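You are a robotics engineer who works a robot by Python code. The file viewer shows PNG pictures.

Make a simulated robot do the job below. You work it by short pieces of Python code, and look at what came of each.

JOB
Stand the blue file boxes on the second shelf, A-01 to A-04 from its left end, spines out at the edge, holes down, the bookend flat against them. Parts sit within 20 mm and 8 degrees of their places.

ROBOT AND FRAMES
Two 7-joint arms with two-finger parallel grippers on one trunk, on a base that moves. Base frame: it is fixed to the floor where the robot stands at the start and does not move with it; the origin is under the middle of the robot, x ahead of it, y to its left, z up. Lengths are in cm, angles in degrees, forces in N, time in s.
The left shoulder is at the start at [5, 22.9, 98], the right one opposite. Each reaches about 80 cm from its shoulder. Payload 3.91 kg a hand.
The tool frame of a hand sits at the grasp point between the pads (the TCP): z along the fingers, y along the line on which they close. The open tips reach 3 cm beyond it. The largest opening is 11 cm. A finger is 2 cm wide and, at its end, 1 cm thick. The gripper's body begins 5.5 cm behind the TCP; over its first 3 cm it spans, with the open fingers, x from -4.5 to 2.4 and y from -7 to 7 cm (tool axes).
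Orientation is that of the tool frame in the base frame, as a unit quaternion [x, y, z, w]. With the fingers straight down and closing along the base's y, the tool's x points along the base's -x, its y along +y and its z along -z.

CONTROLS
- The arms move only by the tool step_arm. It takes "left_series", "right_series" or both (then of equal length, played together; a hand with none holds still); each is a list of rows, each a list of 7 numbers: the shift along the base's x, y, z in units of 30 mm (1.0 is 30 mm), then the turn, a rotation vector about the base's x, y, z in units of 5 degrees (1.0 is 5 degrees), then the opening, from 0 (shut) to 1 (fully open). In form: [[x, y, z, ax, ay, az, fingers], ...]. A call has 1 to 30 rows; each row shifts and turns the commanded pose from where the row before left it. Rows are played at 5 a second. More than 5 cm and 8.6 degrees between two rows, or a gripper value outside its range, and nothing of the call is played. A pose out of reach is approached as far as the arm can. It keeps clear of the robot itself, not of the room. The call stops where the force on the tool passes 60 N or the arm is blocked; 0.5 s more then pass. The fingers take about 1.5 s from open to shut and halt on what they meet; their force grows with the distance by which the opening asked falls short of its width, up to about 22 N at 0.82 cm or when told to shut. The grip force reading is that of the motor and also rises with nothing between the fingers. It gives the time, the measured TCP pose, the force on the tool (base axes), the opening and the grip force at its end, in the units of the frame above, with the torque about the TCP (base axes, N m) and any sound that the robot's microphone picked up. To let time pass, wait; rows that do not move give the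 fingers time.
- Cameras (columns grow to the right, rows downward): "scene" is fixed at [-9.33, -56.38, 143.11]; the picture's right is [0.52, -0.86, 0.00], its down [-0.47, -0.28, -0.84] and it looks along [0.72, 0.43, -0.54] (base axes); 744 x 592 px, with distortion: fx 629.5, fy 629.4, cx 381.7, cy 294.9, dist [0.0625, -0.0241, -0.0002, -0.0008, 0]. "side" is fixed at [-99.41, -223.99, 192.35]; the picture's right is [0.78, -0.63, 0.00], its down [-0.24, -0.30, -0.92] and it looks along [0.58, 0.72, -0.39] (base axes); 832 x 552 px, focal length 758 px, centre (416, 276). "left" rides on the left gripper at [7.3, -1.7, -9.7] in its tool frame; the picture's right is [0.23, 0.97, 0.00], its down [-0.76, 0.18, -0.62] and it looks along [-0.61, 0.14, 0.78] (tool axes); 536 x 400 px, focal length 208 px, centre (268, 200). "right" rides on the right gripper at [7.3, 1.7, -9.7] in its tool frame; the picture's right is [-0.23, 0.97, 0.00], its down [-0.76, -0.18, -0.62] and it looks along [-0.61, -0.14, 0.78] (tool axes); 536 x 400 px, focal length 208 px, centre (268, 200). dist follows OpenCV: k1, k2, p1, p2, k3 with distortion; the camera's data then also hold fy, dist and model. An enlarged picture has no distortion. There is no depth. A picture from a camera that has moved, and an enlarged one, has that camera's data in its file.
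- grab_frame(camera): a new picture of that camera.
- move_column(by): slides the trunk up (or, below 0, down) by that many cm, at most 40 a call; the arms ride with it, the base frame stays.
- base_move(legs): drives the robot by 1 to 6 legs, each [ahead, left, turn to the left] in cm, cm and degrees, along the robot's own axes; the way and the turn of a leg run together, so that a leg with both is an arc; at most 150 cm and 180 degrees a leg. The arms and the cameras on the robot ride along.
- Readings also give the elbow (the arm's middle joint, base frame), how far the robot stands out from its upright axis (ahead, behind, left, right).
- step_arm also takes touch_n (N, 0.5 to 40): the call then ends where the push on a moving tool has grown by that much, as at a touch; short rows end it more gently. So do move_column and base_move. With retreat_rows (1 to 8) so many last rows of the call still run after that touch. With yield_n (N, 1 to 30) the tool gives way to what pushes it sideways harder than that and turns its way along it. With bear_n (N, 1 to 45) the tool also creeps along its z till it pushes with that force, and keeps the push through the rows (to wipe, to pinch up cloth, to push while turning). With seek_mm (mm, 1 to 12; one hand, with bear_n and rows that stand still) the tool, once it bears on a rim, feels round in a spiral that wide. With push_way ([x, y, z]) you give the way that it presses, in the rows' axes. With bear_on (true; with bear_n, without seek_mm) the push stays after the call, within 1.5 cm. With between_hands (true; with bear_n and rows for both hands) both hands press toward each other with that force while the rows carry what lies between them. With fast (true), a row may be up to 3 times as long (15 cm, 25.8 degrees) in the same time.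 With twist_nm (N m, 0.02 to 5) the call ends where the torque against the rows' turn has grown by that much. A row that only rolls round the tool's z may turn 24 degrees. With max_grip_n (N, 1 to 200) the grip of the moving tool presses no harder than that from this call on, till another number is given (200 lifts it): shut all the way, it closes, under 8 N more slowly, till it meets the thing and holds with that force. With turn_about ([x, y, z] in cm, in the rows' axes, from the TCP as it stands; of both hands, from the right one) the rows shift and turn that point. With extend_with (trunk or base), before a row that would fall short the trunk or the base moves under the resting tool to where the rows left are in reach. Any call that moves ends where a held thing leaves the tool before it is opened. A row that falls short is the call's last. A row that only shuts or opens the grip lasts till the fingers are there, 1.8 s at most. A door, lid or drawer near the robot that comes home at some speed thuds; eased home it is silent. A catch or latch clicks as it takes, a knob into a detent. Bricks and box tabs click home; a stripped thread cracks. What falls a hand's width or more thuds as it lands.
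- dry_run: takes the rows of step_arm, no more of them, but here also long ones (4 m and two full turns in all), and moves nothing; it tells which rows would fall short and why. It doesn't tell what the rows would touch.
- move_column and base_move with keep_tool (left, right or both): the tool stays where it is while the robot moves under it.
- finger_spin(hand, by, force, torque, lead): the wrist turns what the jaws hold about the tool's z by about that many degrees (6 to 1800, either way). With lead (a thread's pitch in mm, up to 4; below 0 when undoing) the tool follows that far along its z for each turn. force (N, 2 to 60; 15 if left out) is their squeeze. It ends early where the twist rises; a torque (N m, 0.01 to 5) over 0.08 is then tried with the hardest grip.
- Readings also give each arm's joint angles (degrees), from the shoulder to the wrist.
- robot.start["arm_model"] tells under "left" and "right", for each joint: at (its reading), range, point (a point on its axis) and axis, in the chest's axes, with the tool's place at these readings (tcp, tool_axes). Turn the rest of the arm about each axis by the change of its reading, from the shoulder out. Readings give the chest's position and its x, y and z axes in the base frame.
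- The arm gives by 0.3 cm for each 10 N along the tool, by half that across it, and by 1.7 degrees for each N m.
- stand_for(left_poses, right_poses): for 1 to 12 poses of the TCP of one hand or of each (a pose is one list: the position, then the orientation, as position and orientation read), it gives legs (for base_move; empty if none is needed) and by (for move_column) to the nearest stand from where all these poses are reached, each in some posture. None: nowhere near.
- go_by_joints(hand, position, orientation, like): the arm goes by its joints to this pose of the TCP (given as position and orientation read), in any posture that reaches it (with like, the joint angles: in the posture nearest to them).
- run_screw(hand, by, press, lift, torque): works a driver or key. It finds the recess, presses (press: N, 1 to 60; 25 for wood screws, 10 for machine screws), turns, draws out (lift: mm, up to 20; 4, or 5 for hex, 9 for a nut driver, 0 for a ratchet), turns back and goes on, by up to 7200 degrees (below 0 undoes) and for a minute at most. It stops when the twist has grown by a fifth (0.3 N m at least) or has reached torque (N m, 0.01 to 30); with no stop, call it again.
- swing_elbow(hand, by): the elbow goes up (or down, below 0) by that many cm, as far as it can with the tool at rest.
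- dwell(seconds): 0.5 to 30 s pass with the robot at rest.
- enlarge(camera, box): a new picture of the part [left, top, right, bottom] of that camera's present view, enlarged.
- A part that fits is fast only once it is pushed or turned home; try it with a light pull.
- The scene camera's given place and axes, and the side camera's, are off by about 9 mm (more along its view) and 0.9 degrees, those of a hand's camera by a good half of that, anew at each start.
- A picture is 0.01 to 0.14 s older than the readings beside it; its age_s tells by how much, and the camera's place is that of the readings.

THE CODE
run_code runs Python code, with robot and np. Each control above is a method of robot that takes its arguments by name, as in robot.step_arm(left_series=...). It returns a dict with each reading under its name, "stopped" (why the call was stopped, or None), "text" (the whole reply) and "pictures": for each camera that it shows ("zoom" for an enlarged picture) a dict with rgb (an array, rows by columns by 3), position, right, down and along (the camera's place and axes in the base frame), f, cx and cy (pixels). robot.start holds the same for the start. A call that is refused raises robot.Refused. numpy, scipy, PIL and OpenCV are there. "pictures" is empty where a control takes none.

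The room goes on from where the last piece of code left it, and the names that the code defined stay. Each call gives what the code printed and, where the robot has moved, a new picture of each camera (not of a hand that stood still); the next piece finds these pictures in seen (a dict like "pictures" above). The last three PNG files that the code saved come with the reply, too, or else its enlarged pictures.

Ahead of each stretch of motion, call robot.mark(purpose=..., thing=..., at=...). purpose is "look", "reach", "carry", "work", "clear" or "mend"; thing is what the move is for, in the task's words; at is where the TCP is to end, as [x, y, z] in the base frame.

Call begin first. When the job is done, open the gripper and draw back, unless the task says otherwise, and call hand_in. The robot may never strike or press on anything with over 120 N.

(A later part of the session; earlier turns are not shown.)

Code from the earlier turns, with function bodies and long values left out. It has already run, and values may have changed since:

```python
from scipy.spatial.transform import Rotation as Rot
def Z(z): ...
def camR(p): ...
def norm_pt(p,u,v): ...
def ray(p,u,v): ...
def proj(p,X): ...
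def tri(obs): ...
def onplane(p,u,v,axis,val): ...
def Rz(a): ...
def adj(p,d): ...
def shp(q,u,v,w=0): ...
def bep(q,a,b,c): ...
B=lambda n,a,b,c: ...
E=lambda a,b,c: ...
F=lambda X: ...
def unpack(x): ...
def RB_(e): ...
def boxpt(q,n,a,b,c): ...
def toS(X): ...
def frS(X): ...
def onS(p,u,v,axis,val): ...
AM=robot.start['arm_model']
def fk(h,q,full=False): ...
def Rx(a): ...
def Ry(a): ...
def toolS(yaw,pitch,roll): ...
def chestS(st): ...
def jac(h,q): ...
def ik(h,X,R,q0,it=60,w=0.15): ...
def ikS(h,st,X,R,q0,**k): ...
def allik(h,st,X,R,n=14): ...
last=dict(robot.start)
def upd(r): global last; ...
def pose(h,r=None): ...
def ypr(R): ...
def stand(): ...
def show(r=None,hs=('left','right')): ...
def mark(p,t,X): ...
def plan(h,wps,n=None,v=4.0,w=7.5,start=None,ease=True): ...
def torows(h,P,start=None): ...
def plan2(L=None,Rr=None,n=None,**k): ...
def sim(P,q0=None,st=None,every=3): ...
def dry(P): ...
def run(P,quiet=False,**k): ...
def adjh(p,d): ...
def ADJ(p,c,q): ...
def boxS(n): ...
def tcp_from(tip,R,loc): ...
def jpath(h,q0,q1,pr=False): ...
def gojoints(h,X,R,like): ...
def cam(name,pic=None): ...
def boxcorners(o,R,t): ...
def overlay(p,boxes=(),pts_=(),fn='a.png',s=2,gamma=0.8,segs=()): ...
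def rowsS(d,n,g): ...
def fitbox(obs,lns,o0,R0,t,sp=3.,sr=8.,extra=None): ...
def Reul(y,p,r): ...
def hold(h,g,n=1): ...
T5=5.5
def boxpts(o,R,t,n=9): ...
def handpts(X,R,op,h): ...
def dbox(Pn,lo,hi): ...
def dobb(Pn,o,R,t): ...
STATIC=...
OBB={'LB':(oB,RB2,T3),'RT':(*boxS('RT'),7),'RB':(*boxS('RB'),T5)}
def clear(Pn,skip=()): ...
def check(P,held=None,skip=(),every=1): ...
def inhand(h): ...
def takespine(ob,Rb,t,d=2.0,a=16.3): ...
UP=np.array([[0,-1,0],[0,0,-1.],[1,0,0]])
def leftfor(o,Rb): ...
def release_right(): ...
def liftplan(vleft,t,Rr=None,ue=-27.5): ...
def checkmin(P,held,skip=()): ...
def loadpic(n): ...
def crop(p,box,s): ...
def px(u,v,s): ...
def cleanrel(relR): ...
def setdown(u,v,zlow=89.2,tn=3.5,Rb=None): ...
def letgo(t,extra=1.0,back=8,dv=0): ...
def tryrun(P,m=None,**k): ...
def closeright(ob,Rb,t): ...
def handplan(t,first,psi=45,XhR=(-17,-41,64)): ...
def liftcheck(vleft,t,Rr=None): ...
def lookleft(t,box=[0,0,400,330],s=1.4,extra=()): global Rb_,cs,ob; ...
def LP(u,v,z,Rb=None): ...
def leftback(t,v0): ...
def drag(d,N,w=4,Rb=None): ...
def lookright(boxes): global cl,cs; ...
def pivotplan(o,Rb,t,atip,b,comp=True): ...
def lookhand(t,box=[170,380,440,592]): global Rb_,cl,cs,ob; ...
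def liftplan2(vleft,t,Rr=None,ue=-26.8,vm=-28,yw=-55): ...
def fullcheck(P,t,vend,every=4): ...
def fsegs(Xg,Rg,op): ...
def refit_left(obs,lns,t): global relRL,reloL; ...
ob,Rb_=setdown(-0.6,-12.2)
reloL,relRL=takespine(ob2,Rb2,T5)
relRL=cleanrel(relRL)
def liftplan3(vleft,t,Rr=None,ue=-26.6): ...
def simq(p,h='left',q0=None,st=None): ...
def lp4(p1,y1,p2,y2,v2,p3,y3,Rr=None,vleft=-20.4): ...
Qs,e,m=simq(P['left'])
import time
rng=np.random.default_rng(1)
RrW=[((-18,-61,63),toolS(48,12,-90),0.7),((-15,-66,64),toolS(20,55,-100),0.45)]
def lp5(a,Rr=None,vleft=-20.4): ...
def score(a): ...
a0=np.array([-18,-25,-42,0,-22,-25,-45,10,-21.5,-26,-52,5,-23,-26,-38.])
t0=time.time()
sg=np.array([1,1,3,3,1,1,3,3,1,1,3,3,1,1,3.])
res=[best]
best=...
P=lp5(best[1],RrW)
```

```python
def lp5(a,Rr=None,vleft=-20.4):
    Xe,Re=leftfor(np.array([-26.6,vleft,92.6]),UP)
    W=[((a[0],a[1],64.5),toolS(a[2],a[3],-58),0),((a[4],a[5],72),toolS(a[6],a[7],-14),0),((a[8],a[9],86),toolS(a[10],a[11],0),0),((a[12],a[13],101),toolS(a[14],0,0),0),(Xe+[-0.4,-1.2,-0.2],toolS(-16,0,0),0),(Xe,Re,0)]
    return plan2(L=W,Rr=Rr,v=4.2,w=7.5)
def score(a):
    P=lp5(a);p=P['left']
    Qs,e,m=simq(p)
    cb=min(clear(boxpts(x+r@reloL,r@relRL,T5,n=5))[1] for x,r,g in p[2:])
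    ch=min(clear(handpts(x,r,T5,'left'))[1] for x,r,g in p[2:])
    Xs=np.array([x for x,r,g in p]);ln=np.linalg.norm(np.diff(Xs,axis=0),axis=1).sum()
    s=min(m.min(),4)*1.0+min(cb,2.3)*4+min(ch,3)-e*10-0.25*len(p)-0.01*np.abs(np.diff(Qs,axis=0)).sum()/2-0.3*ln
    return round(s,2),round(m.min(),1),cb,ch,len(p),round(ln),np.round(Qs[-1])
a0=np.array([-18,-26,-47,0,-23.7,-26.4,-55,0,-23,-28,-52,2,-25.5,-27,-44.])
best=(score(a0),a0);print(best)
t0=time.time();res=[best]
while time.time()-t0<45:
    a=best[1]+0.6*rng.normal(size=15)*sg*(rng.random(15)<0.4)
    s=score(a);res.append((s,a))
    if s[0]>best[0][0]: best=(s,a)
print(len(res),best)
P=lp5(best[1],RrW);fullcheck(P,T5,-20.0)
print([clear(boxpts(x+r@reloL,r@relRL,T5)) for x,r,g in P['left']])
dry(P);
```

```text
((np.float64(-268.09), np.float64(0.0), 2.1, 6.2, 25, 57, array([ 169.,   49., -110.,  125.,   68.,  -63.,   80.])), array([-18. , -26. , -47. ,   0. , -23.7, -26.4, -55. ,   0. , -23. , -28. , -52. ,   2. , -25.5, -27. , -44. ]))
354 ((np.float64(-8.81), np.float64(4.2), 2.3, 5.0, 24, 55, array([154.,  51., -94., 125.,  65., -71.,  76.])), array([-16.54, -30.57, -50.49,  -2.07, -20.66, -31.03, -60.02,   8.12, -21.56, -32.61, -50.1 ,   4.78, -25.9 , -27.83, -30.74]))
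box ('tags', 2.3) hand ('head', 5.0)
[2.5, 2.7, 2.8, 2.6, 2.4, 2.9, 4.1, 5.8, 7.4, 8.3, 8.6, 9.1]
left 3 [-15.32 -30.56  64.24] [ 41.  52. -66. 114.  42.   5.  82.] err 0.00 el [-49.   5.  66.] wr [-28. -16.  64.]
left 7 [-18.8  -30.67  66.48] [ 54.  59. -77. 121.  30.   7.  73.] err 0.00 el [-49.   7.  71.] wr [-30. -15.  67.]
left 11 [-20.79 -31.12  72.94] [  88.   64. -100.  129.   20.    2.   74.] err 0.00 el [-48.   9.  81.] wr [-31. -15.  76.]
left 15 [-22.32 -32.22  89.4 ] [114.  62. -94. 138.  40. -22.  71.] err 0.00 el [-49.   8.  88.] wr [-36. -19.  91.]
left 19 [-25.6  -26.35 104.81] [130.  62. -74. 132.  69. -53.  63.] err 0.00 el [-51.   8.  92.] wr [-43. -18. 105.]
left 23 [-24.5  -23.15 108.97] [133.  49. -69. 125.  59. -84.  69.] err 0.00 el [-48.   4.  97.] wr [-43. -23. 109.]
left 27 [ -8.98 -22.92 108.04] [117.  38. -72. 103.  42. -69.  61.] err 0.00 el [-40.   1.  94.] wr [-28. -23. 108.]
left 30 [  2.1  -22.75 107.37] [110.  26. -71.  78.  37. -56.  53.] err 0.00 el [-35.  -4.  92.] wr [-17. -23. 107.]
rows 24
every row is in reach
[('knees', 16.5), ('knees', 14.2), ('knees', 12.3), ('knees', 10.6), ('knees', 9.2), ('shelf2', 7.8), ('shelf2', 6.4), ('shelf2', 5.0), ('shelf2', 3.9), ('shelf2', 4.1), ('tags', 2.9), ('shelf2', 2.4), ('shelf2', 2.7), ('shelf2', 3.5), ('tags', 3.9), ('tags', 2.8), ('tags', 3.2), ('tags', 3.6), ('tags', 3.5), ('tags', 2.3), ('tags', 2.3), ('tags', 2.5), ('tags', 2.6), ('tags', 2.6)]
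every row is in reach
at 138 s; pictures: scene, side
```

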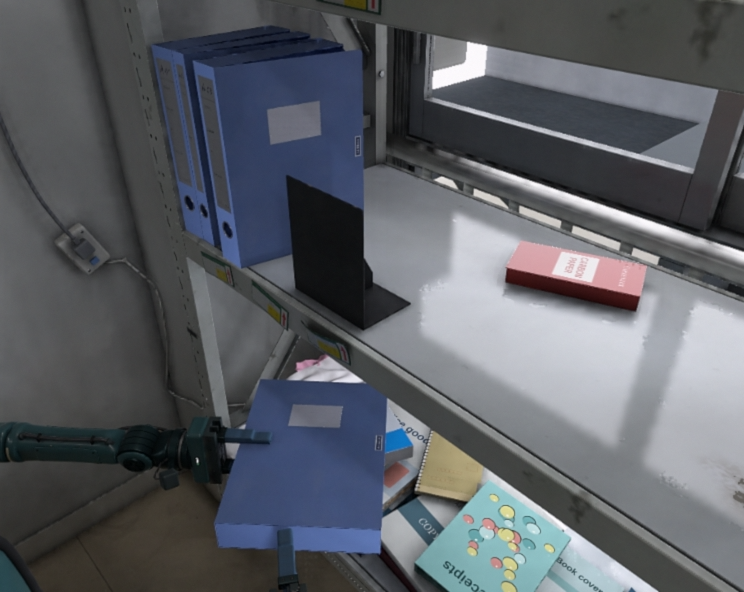

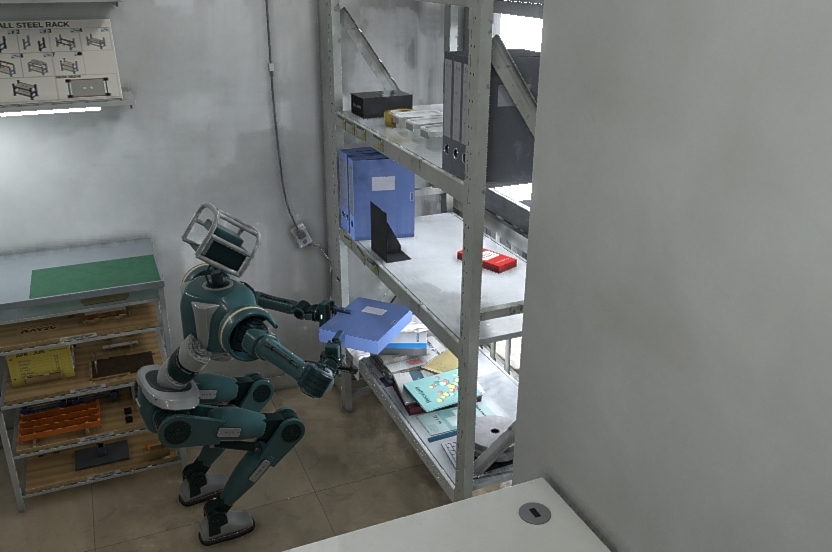

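```python
P=lp5(best[1]);N=len(P['left'])
rp=plan('right',RrW,n=14);P['right']=rp+[rp[-1]]*(N-len(rp))
print([float(round(dobb(handpts(xr,rr,g_*11,'right'),x+r_@reloL,r_@relRL,T5),1)) for (x,r_,g),(xr,rr,g_) in zip(P['left'],P['right'])][:12])
d=robot.dry_run(**{h+'_series':torows(h,p) for h,p in P.items()});print(d['text'])
if 'every row' in d['text']:
    mark('carry','blue file box A-04',P['left'][-1][0]);r=run(P)
    lookleft(T5)
```

```text
[3.0, 4.0, 4.7, 4.3, 4.0, 4.9, 6.7, 8.7, 9.6, 10.3, 11.1, 10.9]
every row is in reach
t 143.0 stopped None stand [-60.9 -43.7   8.9  81.6]
left [-24.59 -23.11 108.89] ypr [-0.49  0.08 -0.01] F [-0.2   0.36 -1.7 ] T [0.03 0.24 0.  ] w 5.48 gf 21.9 q [152.  52. -92. 125.  65. -72.  75.] el [-53.   4. 100.]
right [-14.93 -65.96  64.04] ypr [ 20.32  54.74 -99.7 ] F [0.26 0.18 0.2 ] T [ 0.01 -0.01  0.01] w 5.07 gf 0.1 q [ 40.  80. -42. 134.  61. -68. -57.] el [-42. -95.  77.]
>> left joints allow a turn about the tool's z of: [250.0, -100.0]
>> right joints allow a turn about the tool's z of: [270.0, -110.0]
>> stops so far: 1
box [-26.72 -20.34  92.52] [-0.01  0.18 -0.49]
at 143 s; pictures: scene, right, left, side, a.png
```

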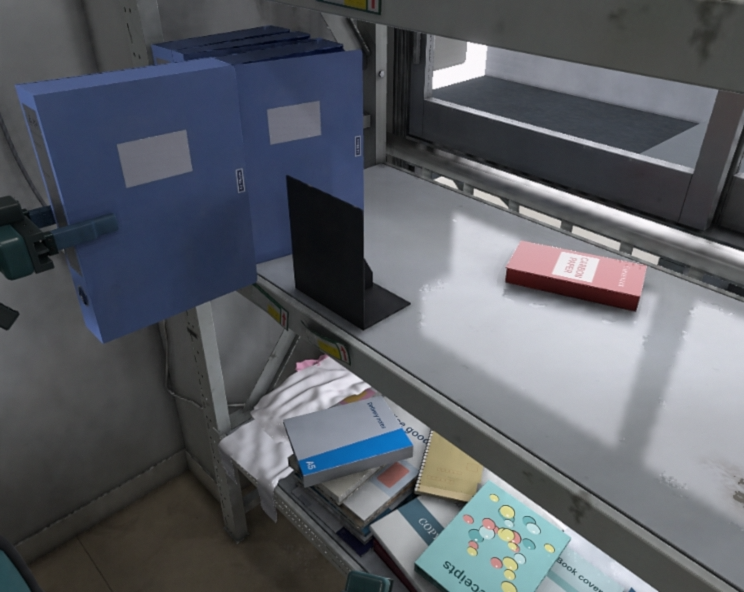

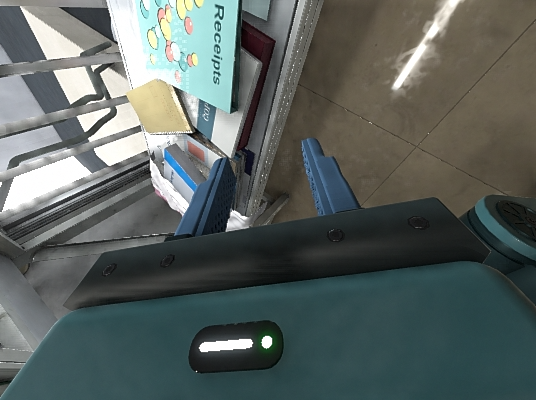

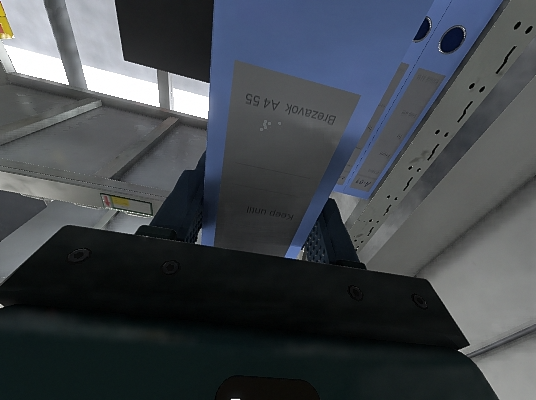

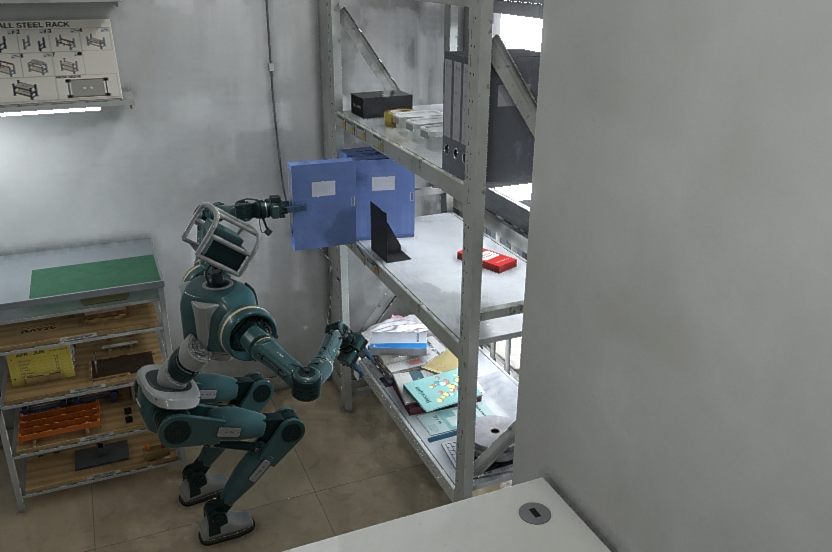

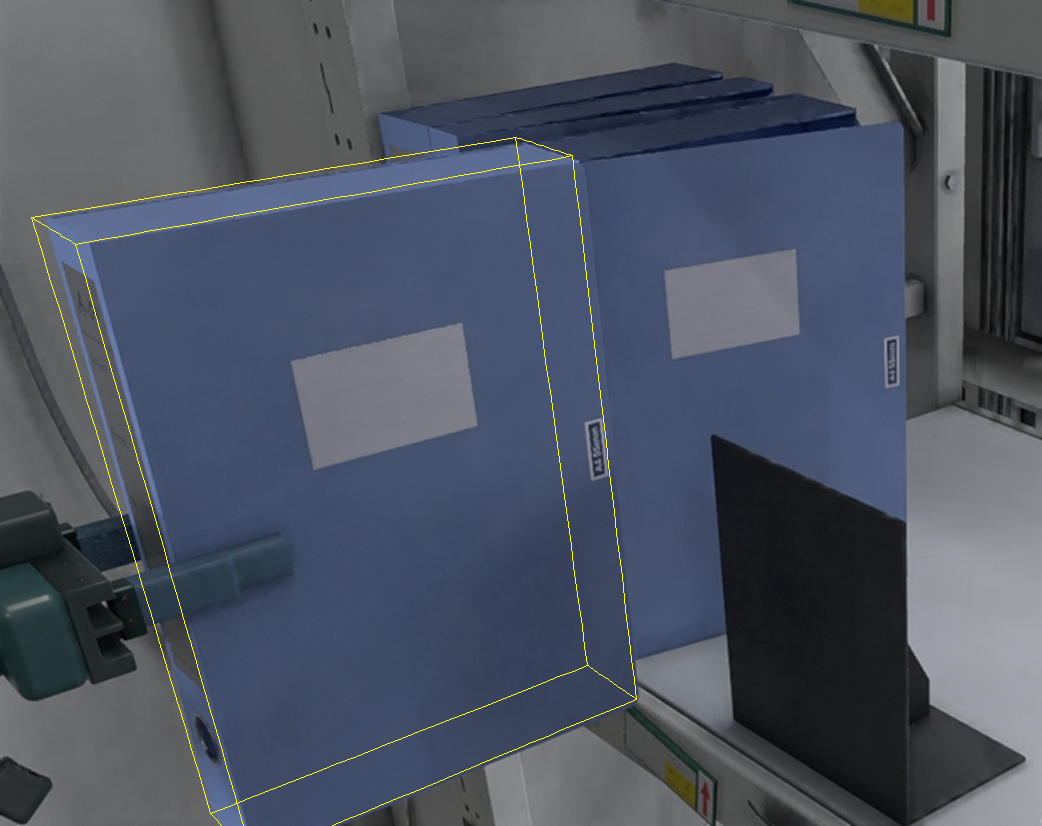

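```python
ps=robot.enlarge(camera='scene',box=[0,40,340,360]);cs=cam('scene',Z(ps));overlay(cs,[],s=1,fn='a.png')
pd_=robot.enlarge(camera='side',box=[260,135,420,265]);cd=cam('side',Z(pd_));overlay(cd,[(ob,Rb_,T5)],s=1,fn='b.png')
print(cs['rgb'].shape)
```

```text
(590, 744, 3)
at 143 s; pictures: a.png, b.png
```

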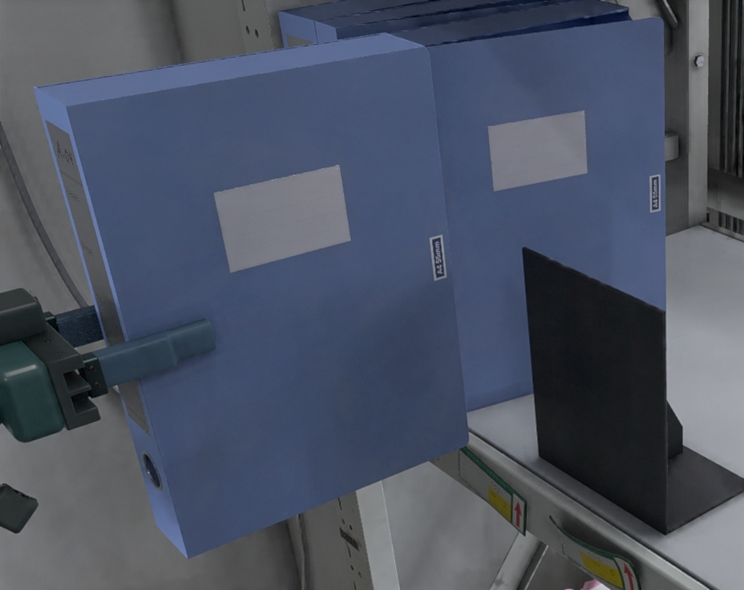

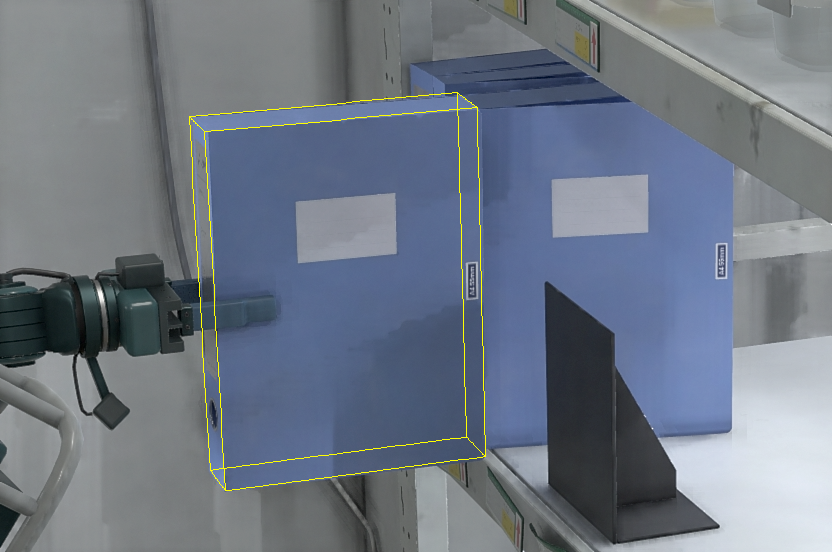

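```python
obs=[(cs,1,(34,87),(1,0,0)),(cs,1,(66,106),(1,0,1)),(cs,1,(189,558),(0,0,1)),(cs,1,(386,33),(1,1,0))]
lns=[(cs,1,(300,513),(0,0,1),(0,1,1)),(cs,1,(455,451),(0,0,1),(0,1,1)),(cs,1,(434,90),(0,1,1),(1,1,1)),(cs,1,(466,420),(0,1,1),(1,1,1))]
refit_left(obs,lns,T5)
X,R=pose('left');ob,Rb_=X+R@reloL,R@relRL;print(reloL,ob,Rot.from_matrix(Rb_@UP.T).as_rotvec(degrees=True))
overlay(cs,[(ob,Rb_,T5)],s=1.4,fn='a.png');overlay(cd,[(ob,Rb_,T5)],s=1,fn='b.png')
overlay(cam('left'),[(ob,Rb_,T5)]+list(OBB.values()),s=2,fn='c.png',segs=[((2.1,-28.6,90),(2.1,-28.6,108.9)),((2.1,-28.6,108.9),(2.1,-44.5,108.9))])
```

```text
o [-26.55 -20.39  92.42] ypr [  8.   -89.03  81.49] res [-0.   0.   0.4  0.1 -0.8  0.2  0.4 -0.1 -0.   0.5  0.9 -0.8 -0.1 -0.3  0.  -0. ]
d [ 0.17 -0.05 -0.1 ] [-0.13  0.78 -0.02]
[16.47  2.75 -1.96] [-26.55 -20.34  92.42] [-0.01  0.96 -0.49]
at 143 s; pictures: a.png, b.png, c.png
```

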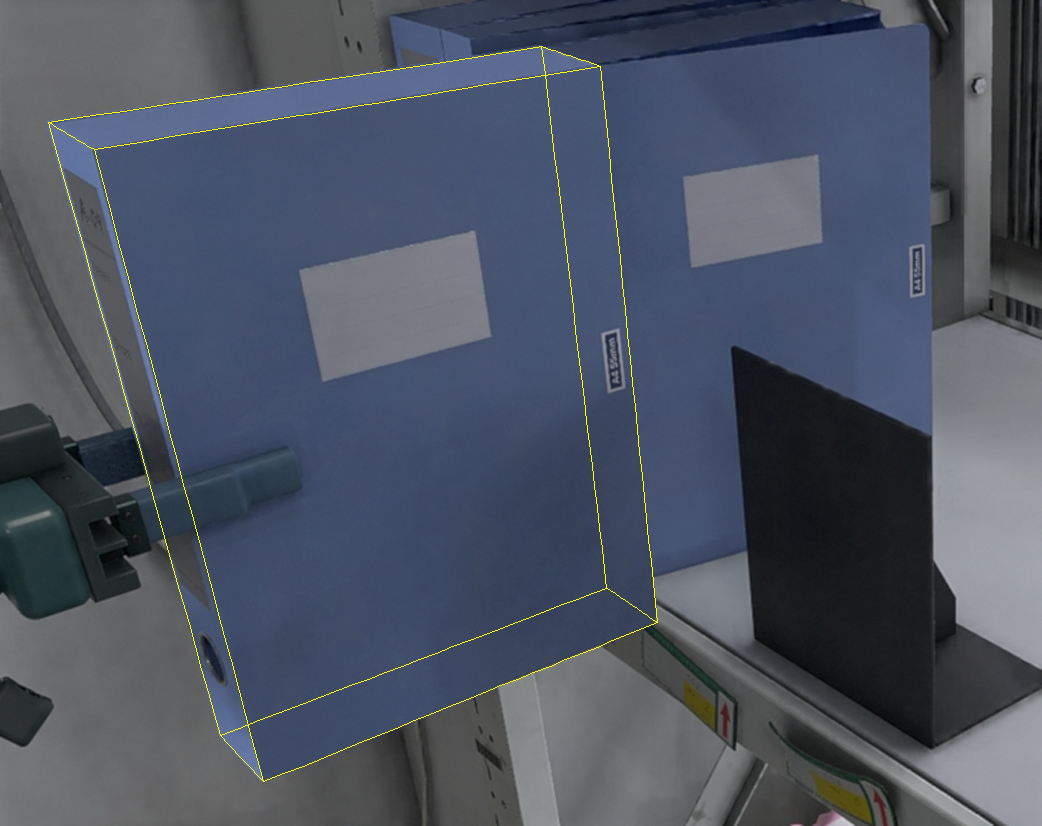

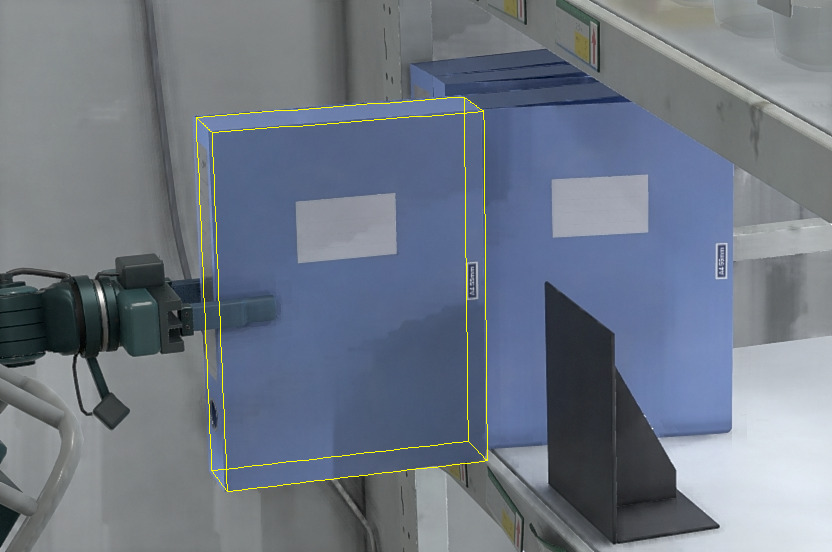

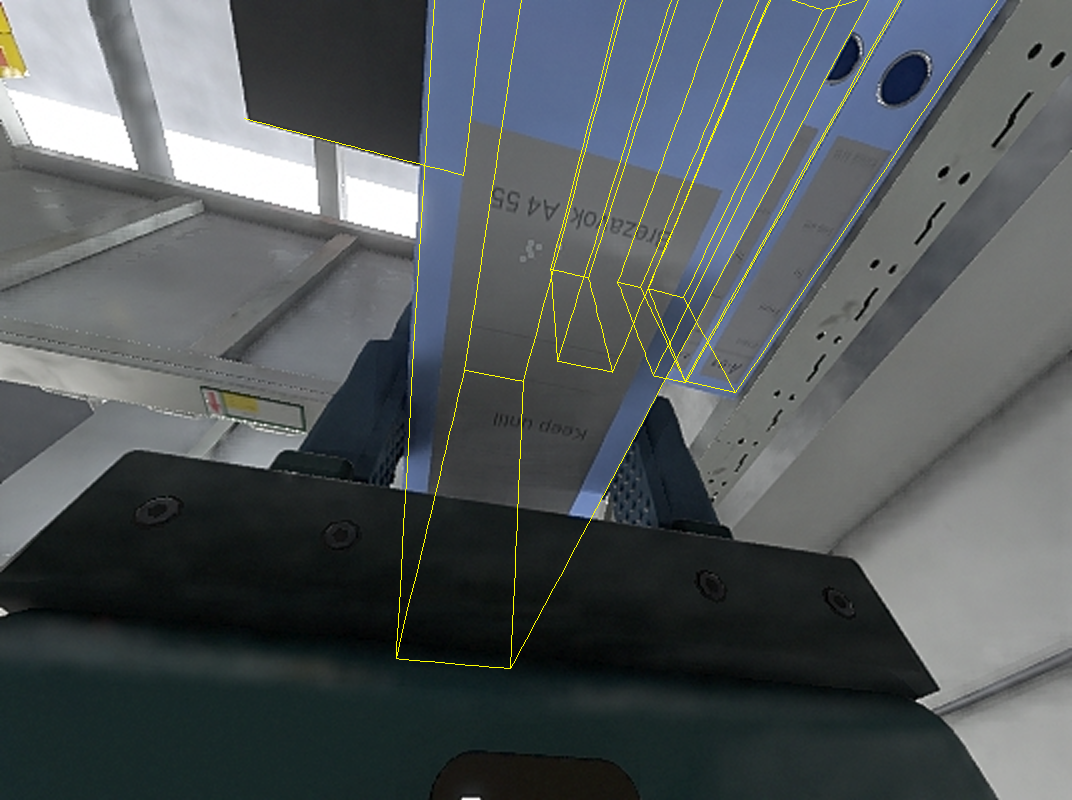

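```python
RY=lambda a:Rot.from_euler('z',a,degrees=True).as_matrix()@UP
P=plan2(L=[LP(-19,-20.5,92,RY(-2.5)),LP(-8,-20.4,91.1,RY(-3.8)),LP(-0.3,-20.4,90.8,RY(-3.8))],v=3.0)
print([clear(boxpts(x+r@reloL,r@relRL,T5),skip=('shelf2',)) for x,r,g in P['left']])
print([clear(handpts(x,r,T5,'left')) for x,r,g in P['left']])
d=robot.dry_run(**{h+'_series':torows(h,p) for h,p in P.items()});print(d['text'])
if 'every row' in d['text']:
    mark('carry','blue file box A-04',P['left'][-1][0]);r=run(P)
    lookleft(T5,box=[90,10,400,300],extra=list(OBB.values()))
```

```text
[('tags', 2.0), ('bookend', 2.0), ('bookend', 1.6), ('bookend', 1.5), ('bookend', 1.3), ('tags', 1.3), ('tags', 1.1), ('tags', 0.9), ('tags', 0.8), ('tags', 0.8)]
[('head', 8.4), ('head', 11.2), ('A3', 13.7), ('A3', 10.9), ('A3', 8.1), ('A3', 5.3), ('A3', 2.9), ('A3', 2.1), ('A3', 1.4), ('A3', 1.3)]
every row is in reach
t 145.4 stopped None stand [-60.9 -43.6   8.9  81.5]
left [  1.25 -23.48 107.4 ] ypr [-3.69 -1.02  0.25] F [ 0.07 -1.02 -2.4 ] T [-0.01  0.23 -0.01] w 5.48 gf 22.0 q [ 128.   30. -100.   82.   46.  -42.   69.] el [-40.  -4.  99.]
>> left joints allow a turn about the tool's z of: [280.0, -180.0]
>> stops so far: 1
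box [ -0.24 -20.56  90.91] [ 0.25 -0.15 -3.68]
at 145 s; pictures: scene, left, side, a.png
```

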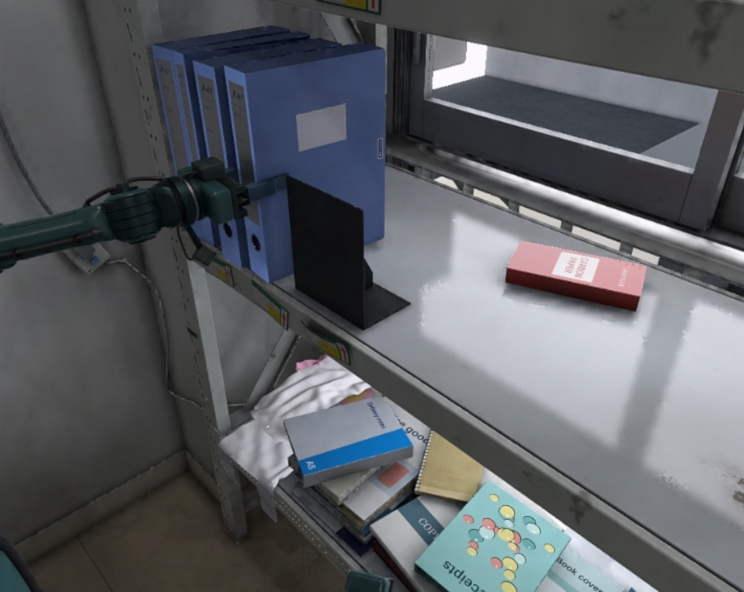

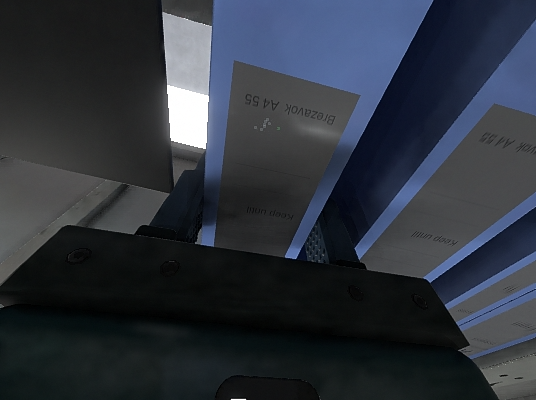

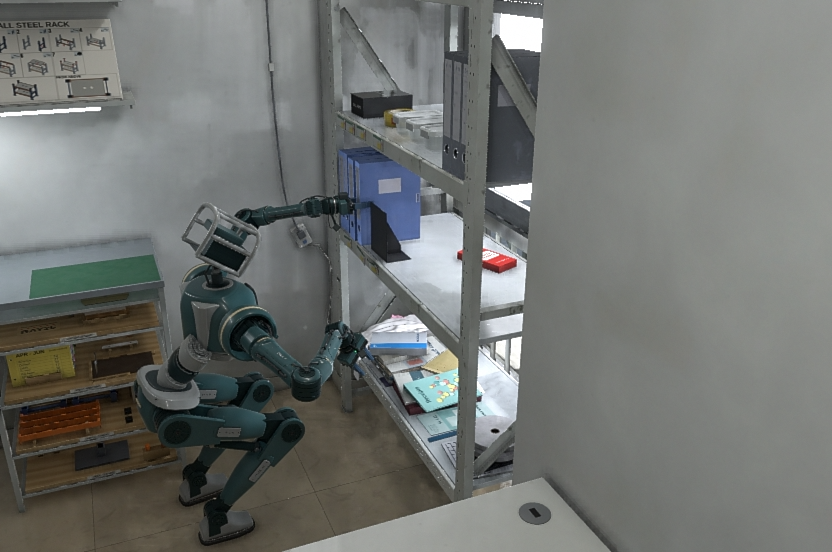

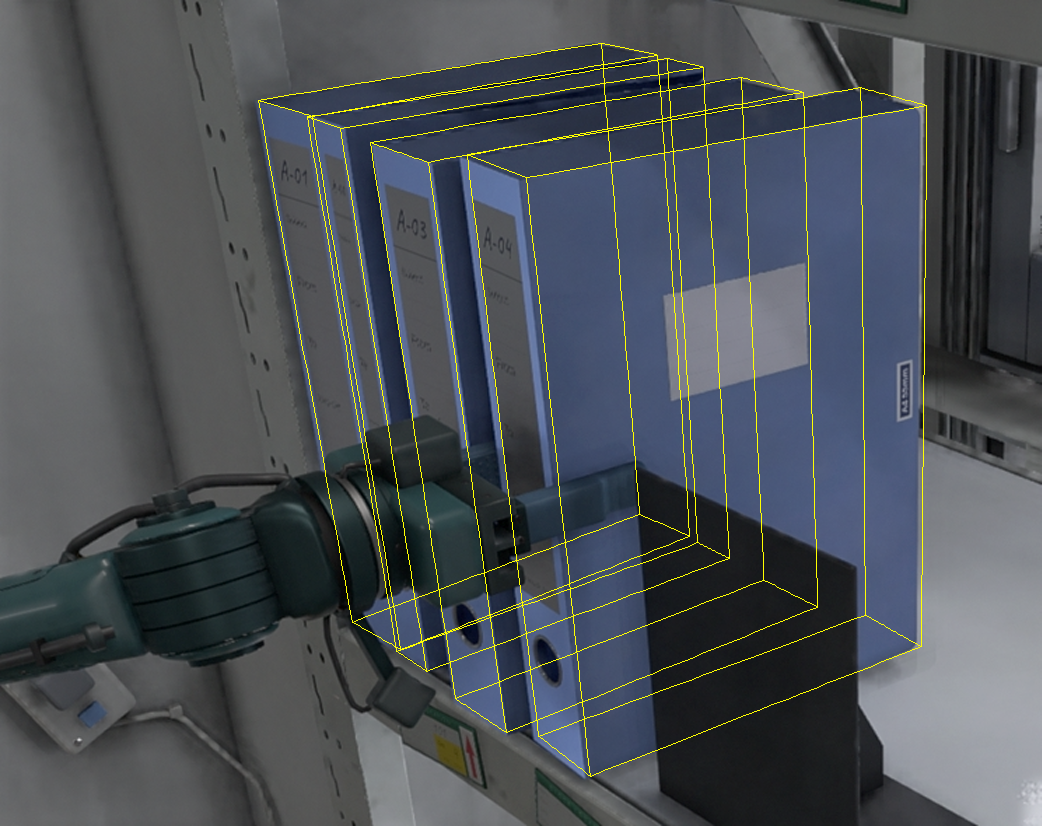

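```python
X1,_=leftfor(np.array([-0.3,-20.4,90.05]),RY(-3.5));mark('carry','blue file box A-04',X1)
ob,Rb_=setdown(-0.3,-20.35,Rb=RY(-3.5))
```

```text
t 147.2 stopped stopped in row 6 (left hand): the force on the tool changed by as much as was asked; the commanded pose now lies on the row's line, as far along as the tool got stand [-60.9 -43.6   8.9  81.5]
left [  1.16 -23.13 106.62] ypr [-3.44 -0.88  0.15] F [ 0.13 -0.48  0.5 ] T [-0.05  0.19 -0.14] w 5.48 gf 22.0 q [127.  31. -99.  83.  45. -43.  70.] el [-40.  -3.  98.]
>> left joints allow a turn about the tool's z of: [280.0, -180.0]
>> stops so far: 1
>> stopped in row 6 (left hand): the force on the tool changed by as much as was asked; the commanded pose now lies on the row's line, as far along as the tool got
box [ -0.38 -20.24  90.13] [ 0.15 -0.   -3.44]
at 147 s; pictures: scene, left, side
```

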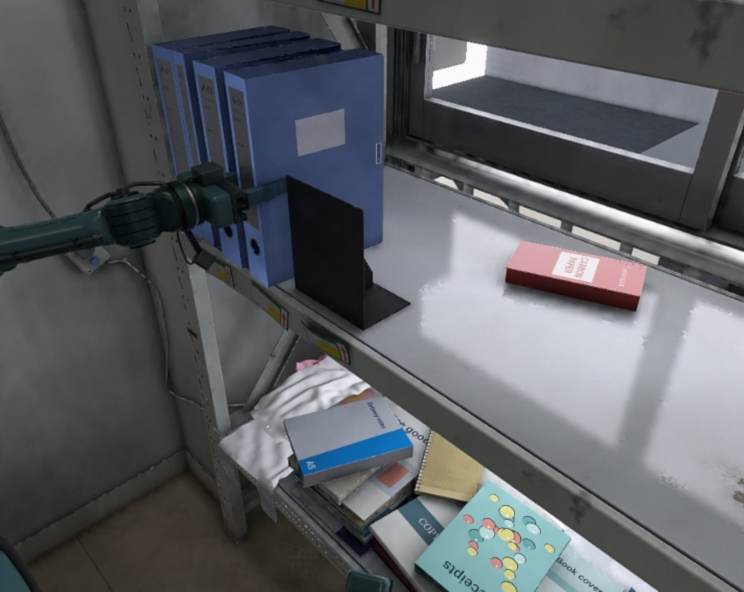

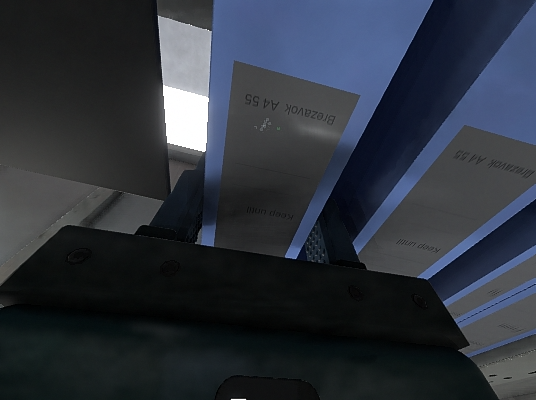

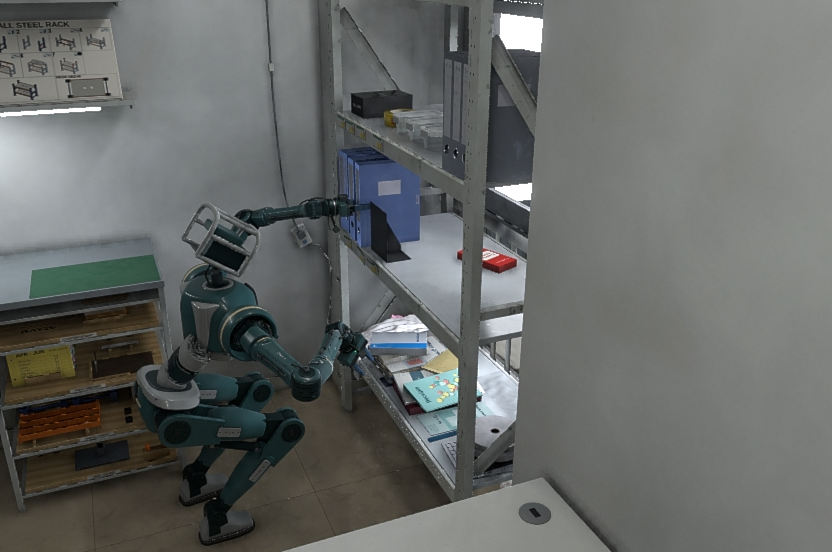

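```python
print(AM['right']['range'])
X,R=pose('right');q,e,J=ikS('right',stand(),X,R,last['right_joint angles']);print(np.round(J,1),X)
print({k:v for k,v in last.items() if k not in('pictures','text')})
```

```text
[[-66.0, 170.0], [-23.0, 147.0], [-147.0, 147.0], [2.0, 144.0], [-164.0, 164.0], [-115.0, 115.0], [-172.0, 172.0]]
[[-53.4 -59.1  81.5]
 [-52.4 -65.5  81.5]
 [-49.9 -74.4  80.4]
 [-42.2 -94.5  77.7]
 [-35.6 -87.3  78.1]
 [-25.2 -69.8  79.5]
 [-22.2 -68.7  75.1]] [-14.93 -65.97  64.03]
{'stopped': "stopped in row 6 (left hand): the force on the tool changed by as much as was asked; the commanded pose now lies on the row's line, as far along as the tool got", 't': 147.2, 'left_position': [56.07, 3.8, 106.62], 'left_orientation': [0.116, 0.692, -0.116, 0.703], 'left_ft_force': [0.0, -0.5, 0.5], 'left_ft_torque': [0.0, 0.2, -0.14], 'left_grip_width': 5.48, 'left_grip_force': 22.0, 'left_joint angles': [127.4, 30.6, -99.3, 82.8, 45.0, -42.6, 70.1], 'left_elbow': [22.02, 33.99, 98.14], 'right_position': [29.15, -33.21, 64.03], 'right_orientation': [0.754, -0.583, 0.223, -0.205], 'right_ft_force': [-0.2, -0.6, -0.1], 'right_ft_torque': [0.0, 0.0, 0.03], 'right_grip_width': 5.07, 'right_grip_force': 0.0, 'right_joint angles': [40.2, 79.9, -41.4, 133.9, 61.0, -67.6, -57.3], 'right_elbow': [-4.77, -53.4, 77.39], 'trunk travel left (down, up)': [-3.5, 46.8], 'robot x, y, heading': [-9.58, 0.6, -6.3], 'stands out': [68.1, 29.5, 43.7, 59.9], 'chest position': [-9.19, 0.57, 81.54], 'chest axes': [[0.9935, -0.1139, 0.0], [0.1139, 0.9935, 0.0], [0.0, 0.0, 1.0]], 'arm_model': {'left': {'at': [51.1, 36.4, -40.06, 98.34, 60.29, -115.17, 41.41], 'range': [[-66.0, 170.0], [-23.0, 147.0], [-147.0, 147.0], [2.0, 144.0], [-164.0, 164.0], [-115.0, 115.0], [-172.0, 172.0]], 'point':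 [[5.0, 16.46, 0.0], [5.0, 22.9, 0.0], [10.83, 28.42, -4.7], [25.97, 40.26, -14.96], [33.96, 35.54, -11.77], [47.8, 23.32, -3.1], [47.8, 23.32, -8.6]], 'axis': [[0.0, -1.0, 0.0], [0.628, 0.0, 0.7782], [-0.6264, -0.5934, 0.5055], [-0.0508, -0.616, -0.7861], [-0.6788, 0.5987, -0.4253], [-0.6614, -0.75, 0.0], [0.0, 0.0, 1.0]], 'slides': [False, False, False, False, False, False, False], 'tcp': [47.8, 23.32, -22.1], 'tool_axes': [[-1.0, 0.0, 0.0], [0.0, 1.0, 0.0], [0.0, 0.0, -1.0]]}, 'right': {'at': [25.53, 104.92, -60.79, 131.45, -103.36, 55.48, -145.12], 'range': [[-66.0, 170.0], [-23.0, 147.0], [-147.0, 147.0], [2.0, 144.0], [-164.0, 164.0], [-115.0, 115.0], [-172.0, 172.0]], 'point': [[5.0, -16.46, 0.0], [5.0, -22.9, 0.0], [3.97, -31.89, 2.16], [3.17, -53.3, 6.1], [10.55, -50.53, 0.28], [24.34, -40.92, -11.28], [24.34, -40.92, -16.78]], 'axis': [[0.0, -1.0, 0.0], [-0.9024, 0.0, -0.431], [-0.111, -0.9663, 0.2323], [0.5845, 0.1256, 0.8016], [0.6759, 0.4712, -0.5667], [-0.5718, 0.8204, 0.0], [0.0, 0.0, -1.0]], 'slides': [False, False, False, False, False, False, False], 'tcp': [24.34, -40.91, -30.28], 'tool_axes': [[-1.0, 0.0, 0.0], [0.0, 1.0, 0.0], [0.0, 0.0, -1.0]]}}, 'stops so far': 1, 'stopped in leg 1': "the robot was blocked (the scanner: something stands in the base's way); the commanded pose is now the measured one", "left joints allow a turn about the tool's z of": [280.0, -180.0], "right joints allow a turn about the tool's z of": [270.0, -110.0], 'heard': 'thud', 'stopped in row 7 (right hand)': "the force on the tool changed by as much as was asked; the commanded pose now lies on the row's line, as far along as the tool got", 'left_mean force': [-0.03, -0.05, 0.0], 'right_mean force': [0.04, -0.2, -0.32], 'stopped in row 6 (left hand)': "the force on the tool changed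 by as much as was asked; the commanded pose now lies on the row's line, as far along as the tool got", 'stopped in row 7 (left hand)': "the force on the tool changed by as much as was asked; the commanded pose now lies on the row's line, as far along as the tool got", 'stopped in row 6 (right hand)': "the force on the tool changed by as much as was asked; the commanded pose now lies on the row's line, as far along as the tool got", 'left hand out of reach, approached as far as the arm can': 'row 1'}
at 147 s; pictures: none, as the robot has not moved
```

```python
def segpts(a,b,n=10): return np.linspace(a,b,n)
BEAM3=([-2.6,-112,131.5],[50,0,137]);SH2=([-2.6,-112,84.7],[50,0,90.2]);PLATE=([2.0,-44.6,90],[2.6,-28.5,109]);ROW=([-0.8,-30,90],[24,2,122]);RPOST=([-1.5,-118,0],[3,-111,200])
def armclear(J,obs):
    caps=[(J[1],J[3],5.5),(J[3],J[4],5.0),(J[4],J[5],4.3),(J[5],J[6],4.3)]
    return {k:round(min(dbox(segpts(a,b),*o)-r_ for a,b,r_ in caps),1) for k,o in obs.items()}
OB0=dict(b3=BEAM3,s2=SH2,pl=PLATE,row=ROW)
rgR=np.array(AM['right']['range'])
def marg(q): return np.minimum(q-rgR[:,0],rgR[:,1]-q).min()
def manifold(h,st,X,R,q0,steps=25,ds=6):
    out=[];c,Rc=chestS(st)
    for sg_ in(1,-1):
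        q=np.array(q0,float);prev=None
        for i in range(steps):
            q,e,J=ikS(h,st,X,R,q,it=8,w=0)
            if e>0.3: break
            if i or sg_==1: out.append((sg_*i,q.copy(),J))
            n=np.linalg.svd(jac(h,q)[3])[2][-1]
            if prev is None: n=n*sg_*np.sign(n[2])
            elif n@prev<0: n=-n
            prev=n;q=q+ds*n
            if marg(q)<0: break
    return sorted(out,key=lambda a:a[0])
XG,RG=np.array([8.3,-36.55,95.2]),toolS(0,100,180)
for st in [(-42,-42,9,118),(-48,-43,20,118),(-50,-43,30,118),(-50,-43,30,110),(-48,-43,9,118),(-46,-43,9,110),(-46,-43,9,125),(-52,-42,25,120)]:
    q,e,J=ikS('right',st,XG,RG,[85,14,-85,78,99,-97,-106])
    if e>0.3: print(st,'no',e);continue
    M=manifold('right',st,XG,RG,q)
    b=max(M,key=lambda m:min(min(armclear(m[2],OB0).values()),marg(m[1])/3))
    print(st,np.round(b[1]),'m',round(marg(b[1])),armclear(b[2],OB0),'el',np.round(b[2][3]))
```

```text
(-42, -42, 9, 118) [ 102.    7. -118.   68.  121.  -75. -120.] m 29 {'b3': np.float64(2.7), 's2': np.float64(14.0), 'pl': np.float64(3.7), 'row': np.float64(2.2)} el [ -3. -61. 123.]
(-48, -43, 20, 118) [ 103.   17. -125.   63.  126.  -75. -125.] m 22 {'b3': np.float64(2.7), 's2': np.float64(14.0), 'pl': np.float64(3.7), 'row': np.float64(2.2)} el [ -5. -59. 124.]
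(-50, -43, 30, 118) [ 103.   33. -122.   72.  118.  -76. -121.] m 25 {'b3': np.float64(2.9), 's2': np.float64(14.0), 'pl': np.float64(3.7), 'row': np.float64(2.2)} el [ -4. -61. 123.]
(-50, -43, 30, 110) [ 120.   27. -140.   72.  137.  -76. -127.] m 7 {'b3': np.float64(3.7), 's2': np.float64(14.0), 'pl': np.float64(3.7), 'row': np.float64(2.2)} el [ -6. -59. 123.]
(-48, -43, 9, 118) [ 101.   -7. -137.   41.  143.  -78. -139.] m 10 {'b3': np.float64(5.5), 's2': np.float64(14.0), 'pl': np.float64(3.7), 'row': np.float64(2.2)} el [-10. -55. 123.]
(-46, -43, 9, 110) [ 114.   -5. -138.   51.  150.  -80. -136.] m 9 {'b3': np.float64(6.4), 's2': np.float64(14.0), 'pl': np.float64(3.7), 'row': np.float64(2.2)} el [-10. -56. 121.]
(-46, -43, 9, 125) [  93.   -4. -130.   46.  131.  -72. -133.] m 17 {'b3': np.float64(2.2), 's2': np.float64(14.0), 'pl': np.float64(3.7), 'row': np.float64(2.2)} el [ -8. -57. 126.]
(-52, -42, 25, 120) [ 102.   21. -132.   58.  130.  -73. -132.] m 15 {'b3': np.float64(2.5), 's2': np.float64(14.0), 'pl': np.float64(3.7), 'row': np.float64(2.2)} el [ -7. -57. 125.]
at 147 s; pictures: none, as the robot has not moved
```

```python
ST1=(-49.5,-44,29,118)
def remap(X,R,sa,sb):
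    ca,Ra=chestS(sa);cb,Rb=chestS(sb);M=Rb@Ra.T;return cb+M@(np.array(X,float)-ca),M@R
def simfull(p,q0,st,h='right',w=0.03,pr=3,obs=None):
    q=np.array(q0,float);mn={}
    for i,(x,r_,g) in enumerate(p):
        q,e,J=ikS(h,st,x,r_,q,it=8,w=w);ac=armclear(J,obs or OB0)
        for k in ac: mn[k]=min(mn.get(k,99),ac[k])
        if pr and(i%pr==pr-1 or i==len(p)-1): print(i,np.round(x,1),np.round(q),'e%.2f'%e,'el',np.round(J[3]),{k:float(v) for k,v in ac.items()})
    return q,mn
XP,RP=np.array([1,-60,103.]),toolS(10,85,180)
Xa,Ra=remap(XP,RP,ST1,stand());print(Xa,ypr(Ra))
pa=plan('right',[(Xa,Ra,0.3)]);qa,_=simfull(pa,last['right_joint angles'],stand())
pd1=plan('right',[((9.5,-48,103),toolS(3,96,180),0.3),((10.5,-36.55,102.5),RG,0.3),(XG,RG,0.3)],start=(XP,RP))
qg,_=simfull(pd1,qa,ST1)
RF=toolS(-90,100,180)
pe=plan('right',[((9.5,-40,95.2),toolS(-45,100,180),0),((9.8,-38,95.2),RF,0),((9.8,-25.1,95.2),RF,0)],start=(XG,RG))
qf,_=simfull(pe,qg,ST1,obs=dict(b3=BEAM3,row=([-0.8,-19,90],[24,2,122])))
```

```text
[-18.96 -76.    66.54] [-10.1  85.  180. ]
2 [-16.2 -69.1  64.8] [ 44.  84. -40. 129.  77. -73. -82.] e0.00 el [-43. -95.  79.] {'b3': 49.5, 's2': 16.1, 'pl': 33.8, 'row': 43.9}
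5 [-17.7 -72.9  65.8] [  47.   84.  -39.  124.   86.  -86. -108.] e0.00 el [-43. -95.  80.] {'b3': 46.7, 's2': 14.5, 'pl': 34.5, 'row': 45.4}
8 [-19.  -76.   66.5] [  50.   83.  -40.  121.   87.  -99. -126.] e0.00 el [-43. -95.  79.] {'b3': 45.1, 's2': 13.6, 'pl': 34.4, 'row': 45.7}
2 [  7.2 -53.4 103. ] [  61.   59.  -44.   99.   80. -113. -125.] e0.00 el [ -8. -77. 111.] {'b3': 5.2, 's2': 16.0, 'pl': 8.3, 'row': 19.1}
5 [ 10.  -43.4 102.9] [  72.   40.  -53.   77.   77. -115. -121.] e0.00 el [ -4. -66. 112.] {'b3': 5.4, 's2': 16.0, 'pl': 7.4, 'row': 9.0}
8 [ 10.2 -36.6 101.2] [  76.   29.  -58.   64.   76. -112. -119.] e0.00 el [ -4. -60. 112.] {'b3': 7.2, 's2': 16.5, 'pl': 4.2, 'row': 2.2}
10 [  8.3 -36.6  95.2] [  69.   31.  -60.   70.   75. -106. -117.] e0.00 el [ -4. -62. 109.] {'b3': 13.3, 's2': 13.4, 'pl': 0.6, 'row': 2.2}
2 [  8.9 -38.5  95.2] [  67.   35.  -58.   74.   77. -103. -101.] e0.00 el [ -4. -64. 109.] {'b3': 13.3, 'row': 15.9}
5 [  9.4 -39.9  95.2] [  65.   39.  -56.   77.   77. -101.  -82.] e0.00 el [ -5. -66. 109.] {'b3': 13.3, 'row': 18.0}
8 [  9.6 -39.9  95.2] [ 64.  41. -56.  80.  76. -98. -62.] e0.00 el [ -5. -67. 108.] {'b3': 13.3, 'row': 18.5}
11 [  9.8 -39.   95.2] [ 64.  41. -55.  82.  74. -95. -40.] e0.00 el [ -5. -67. 108.] {'b3': 13.3, 'row': 18.0}
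14 [  9.8 -35.9  95.2] [ 65.  36. -57.  80.  71. -94. -25.] e0.00 el [ -5. -65. 108.] {'b3': 13.3, 'row': 14.9}
17 [  9.8 -25.1  95.2] [ 72.  17. -61.  59.  67. -91. -26.] e0.00 el [ -5. -54. 110.] {'b3': 13.3, 'row': 4.1}
at 147 s; pictures: none, as the robot has not moved
```

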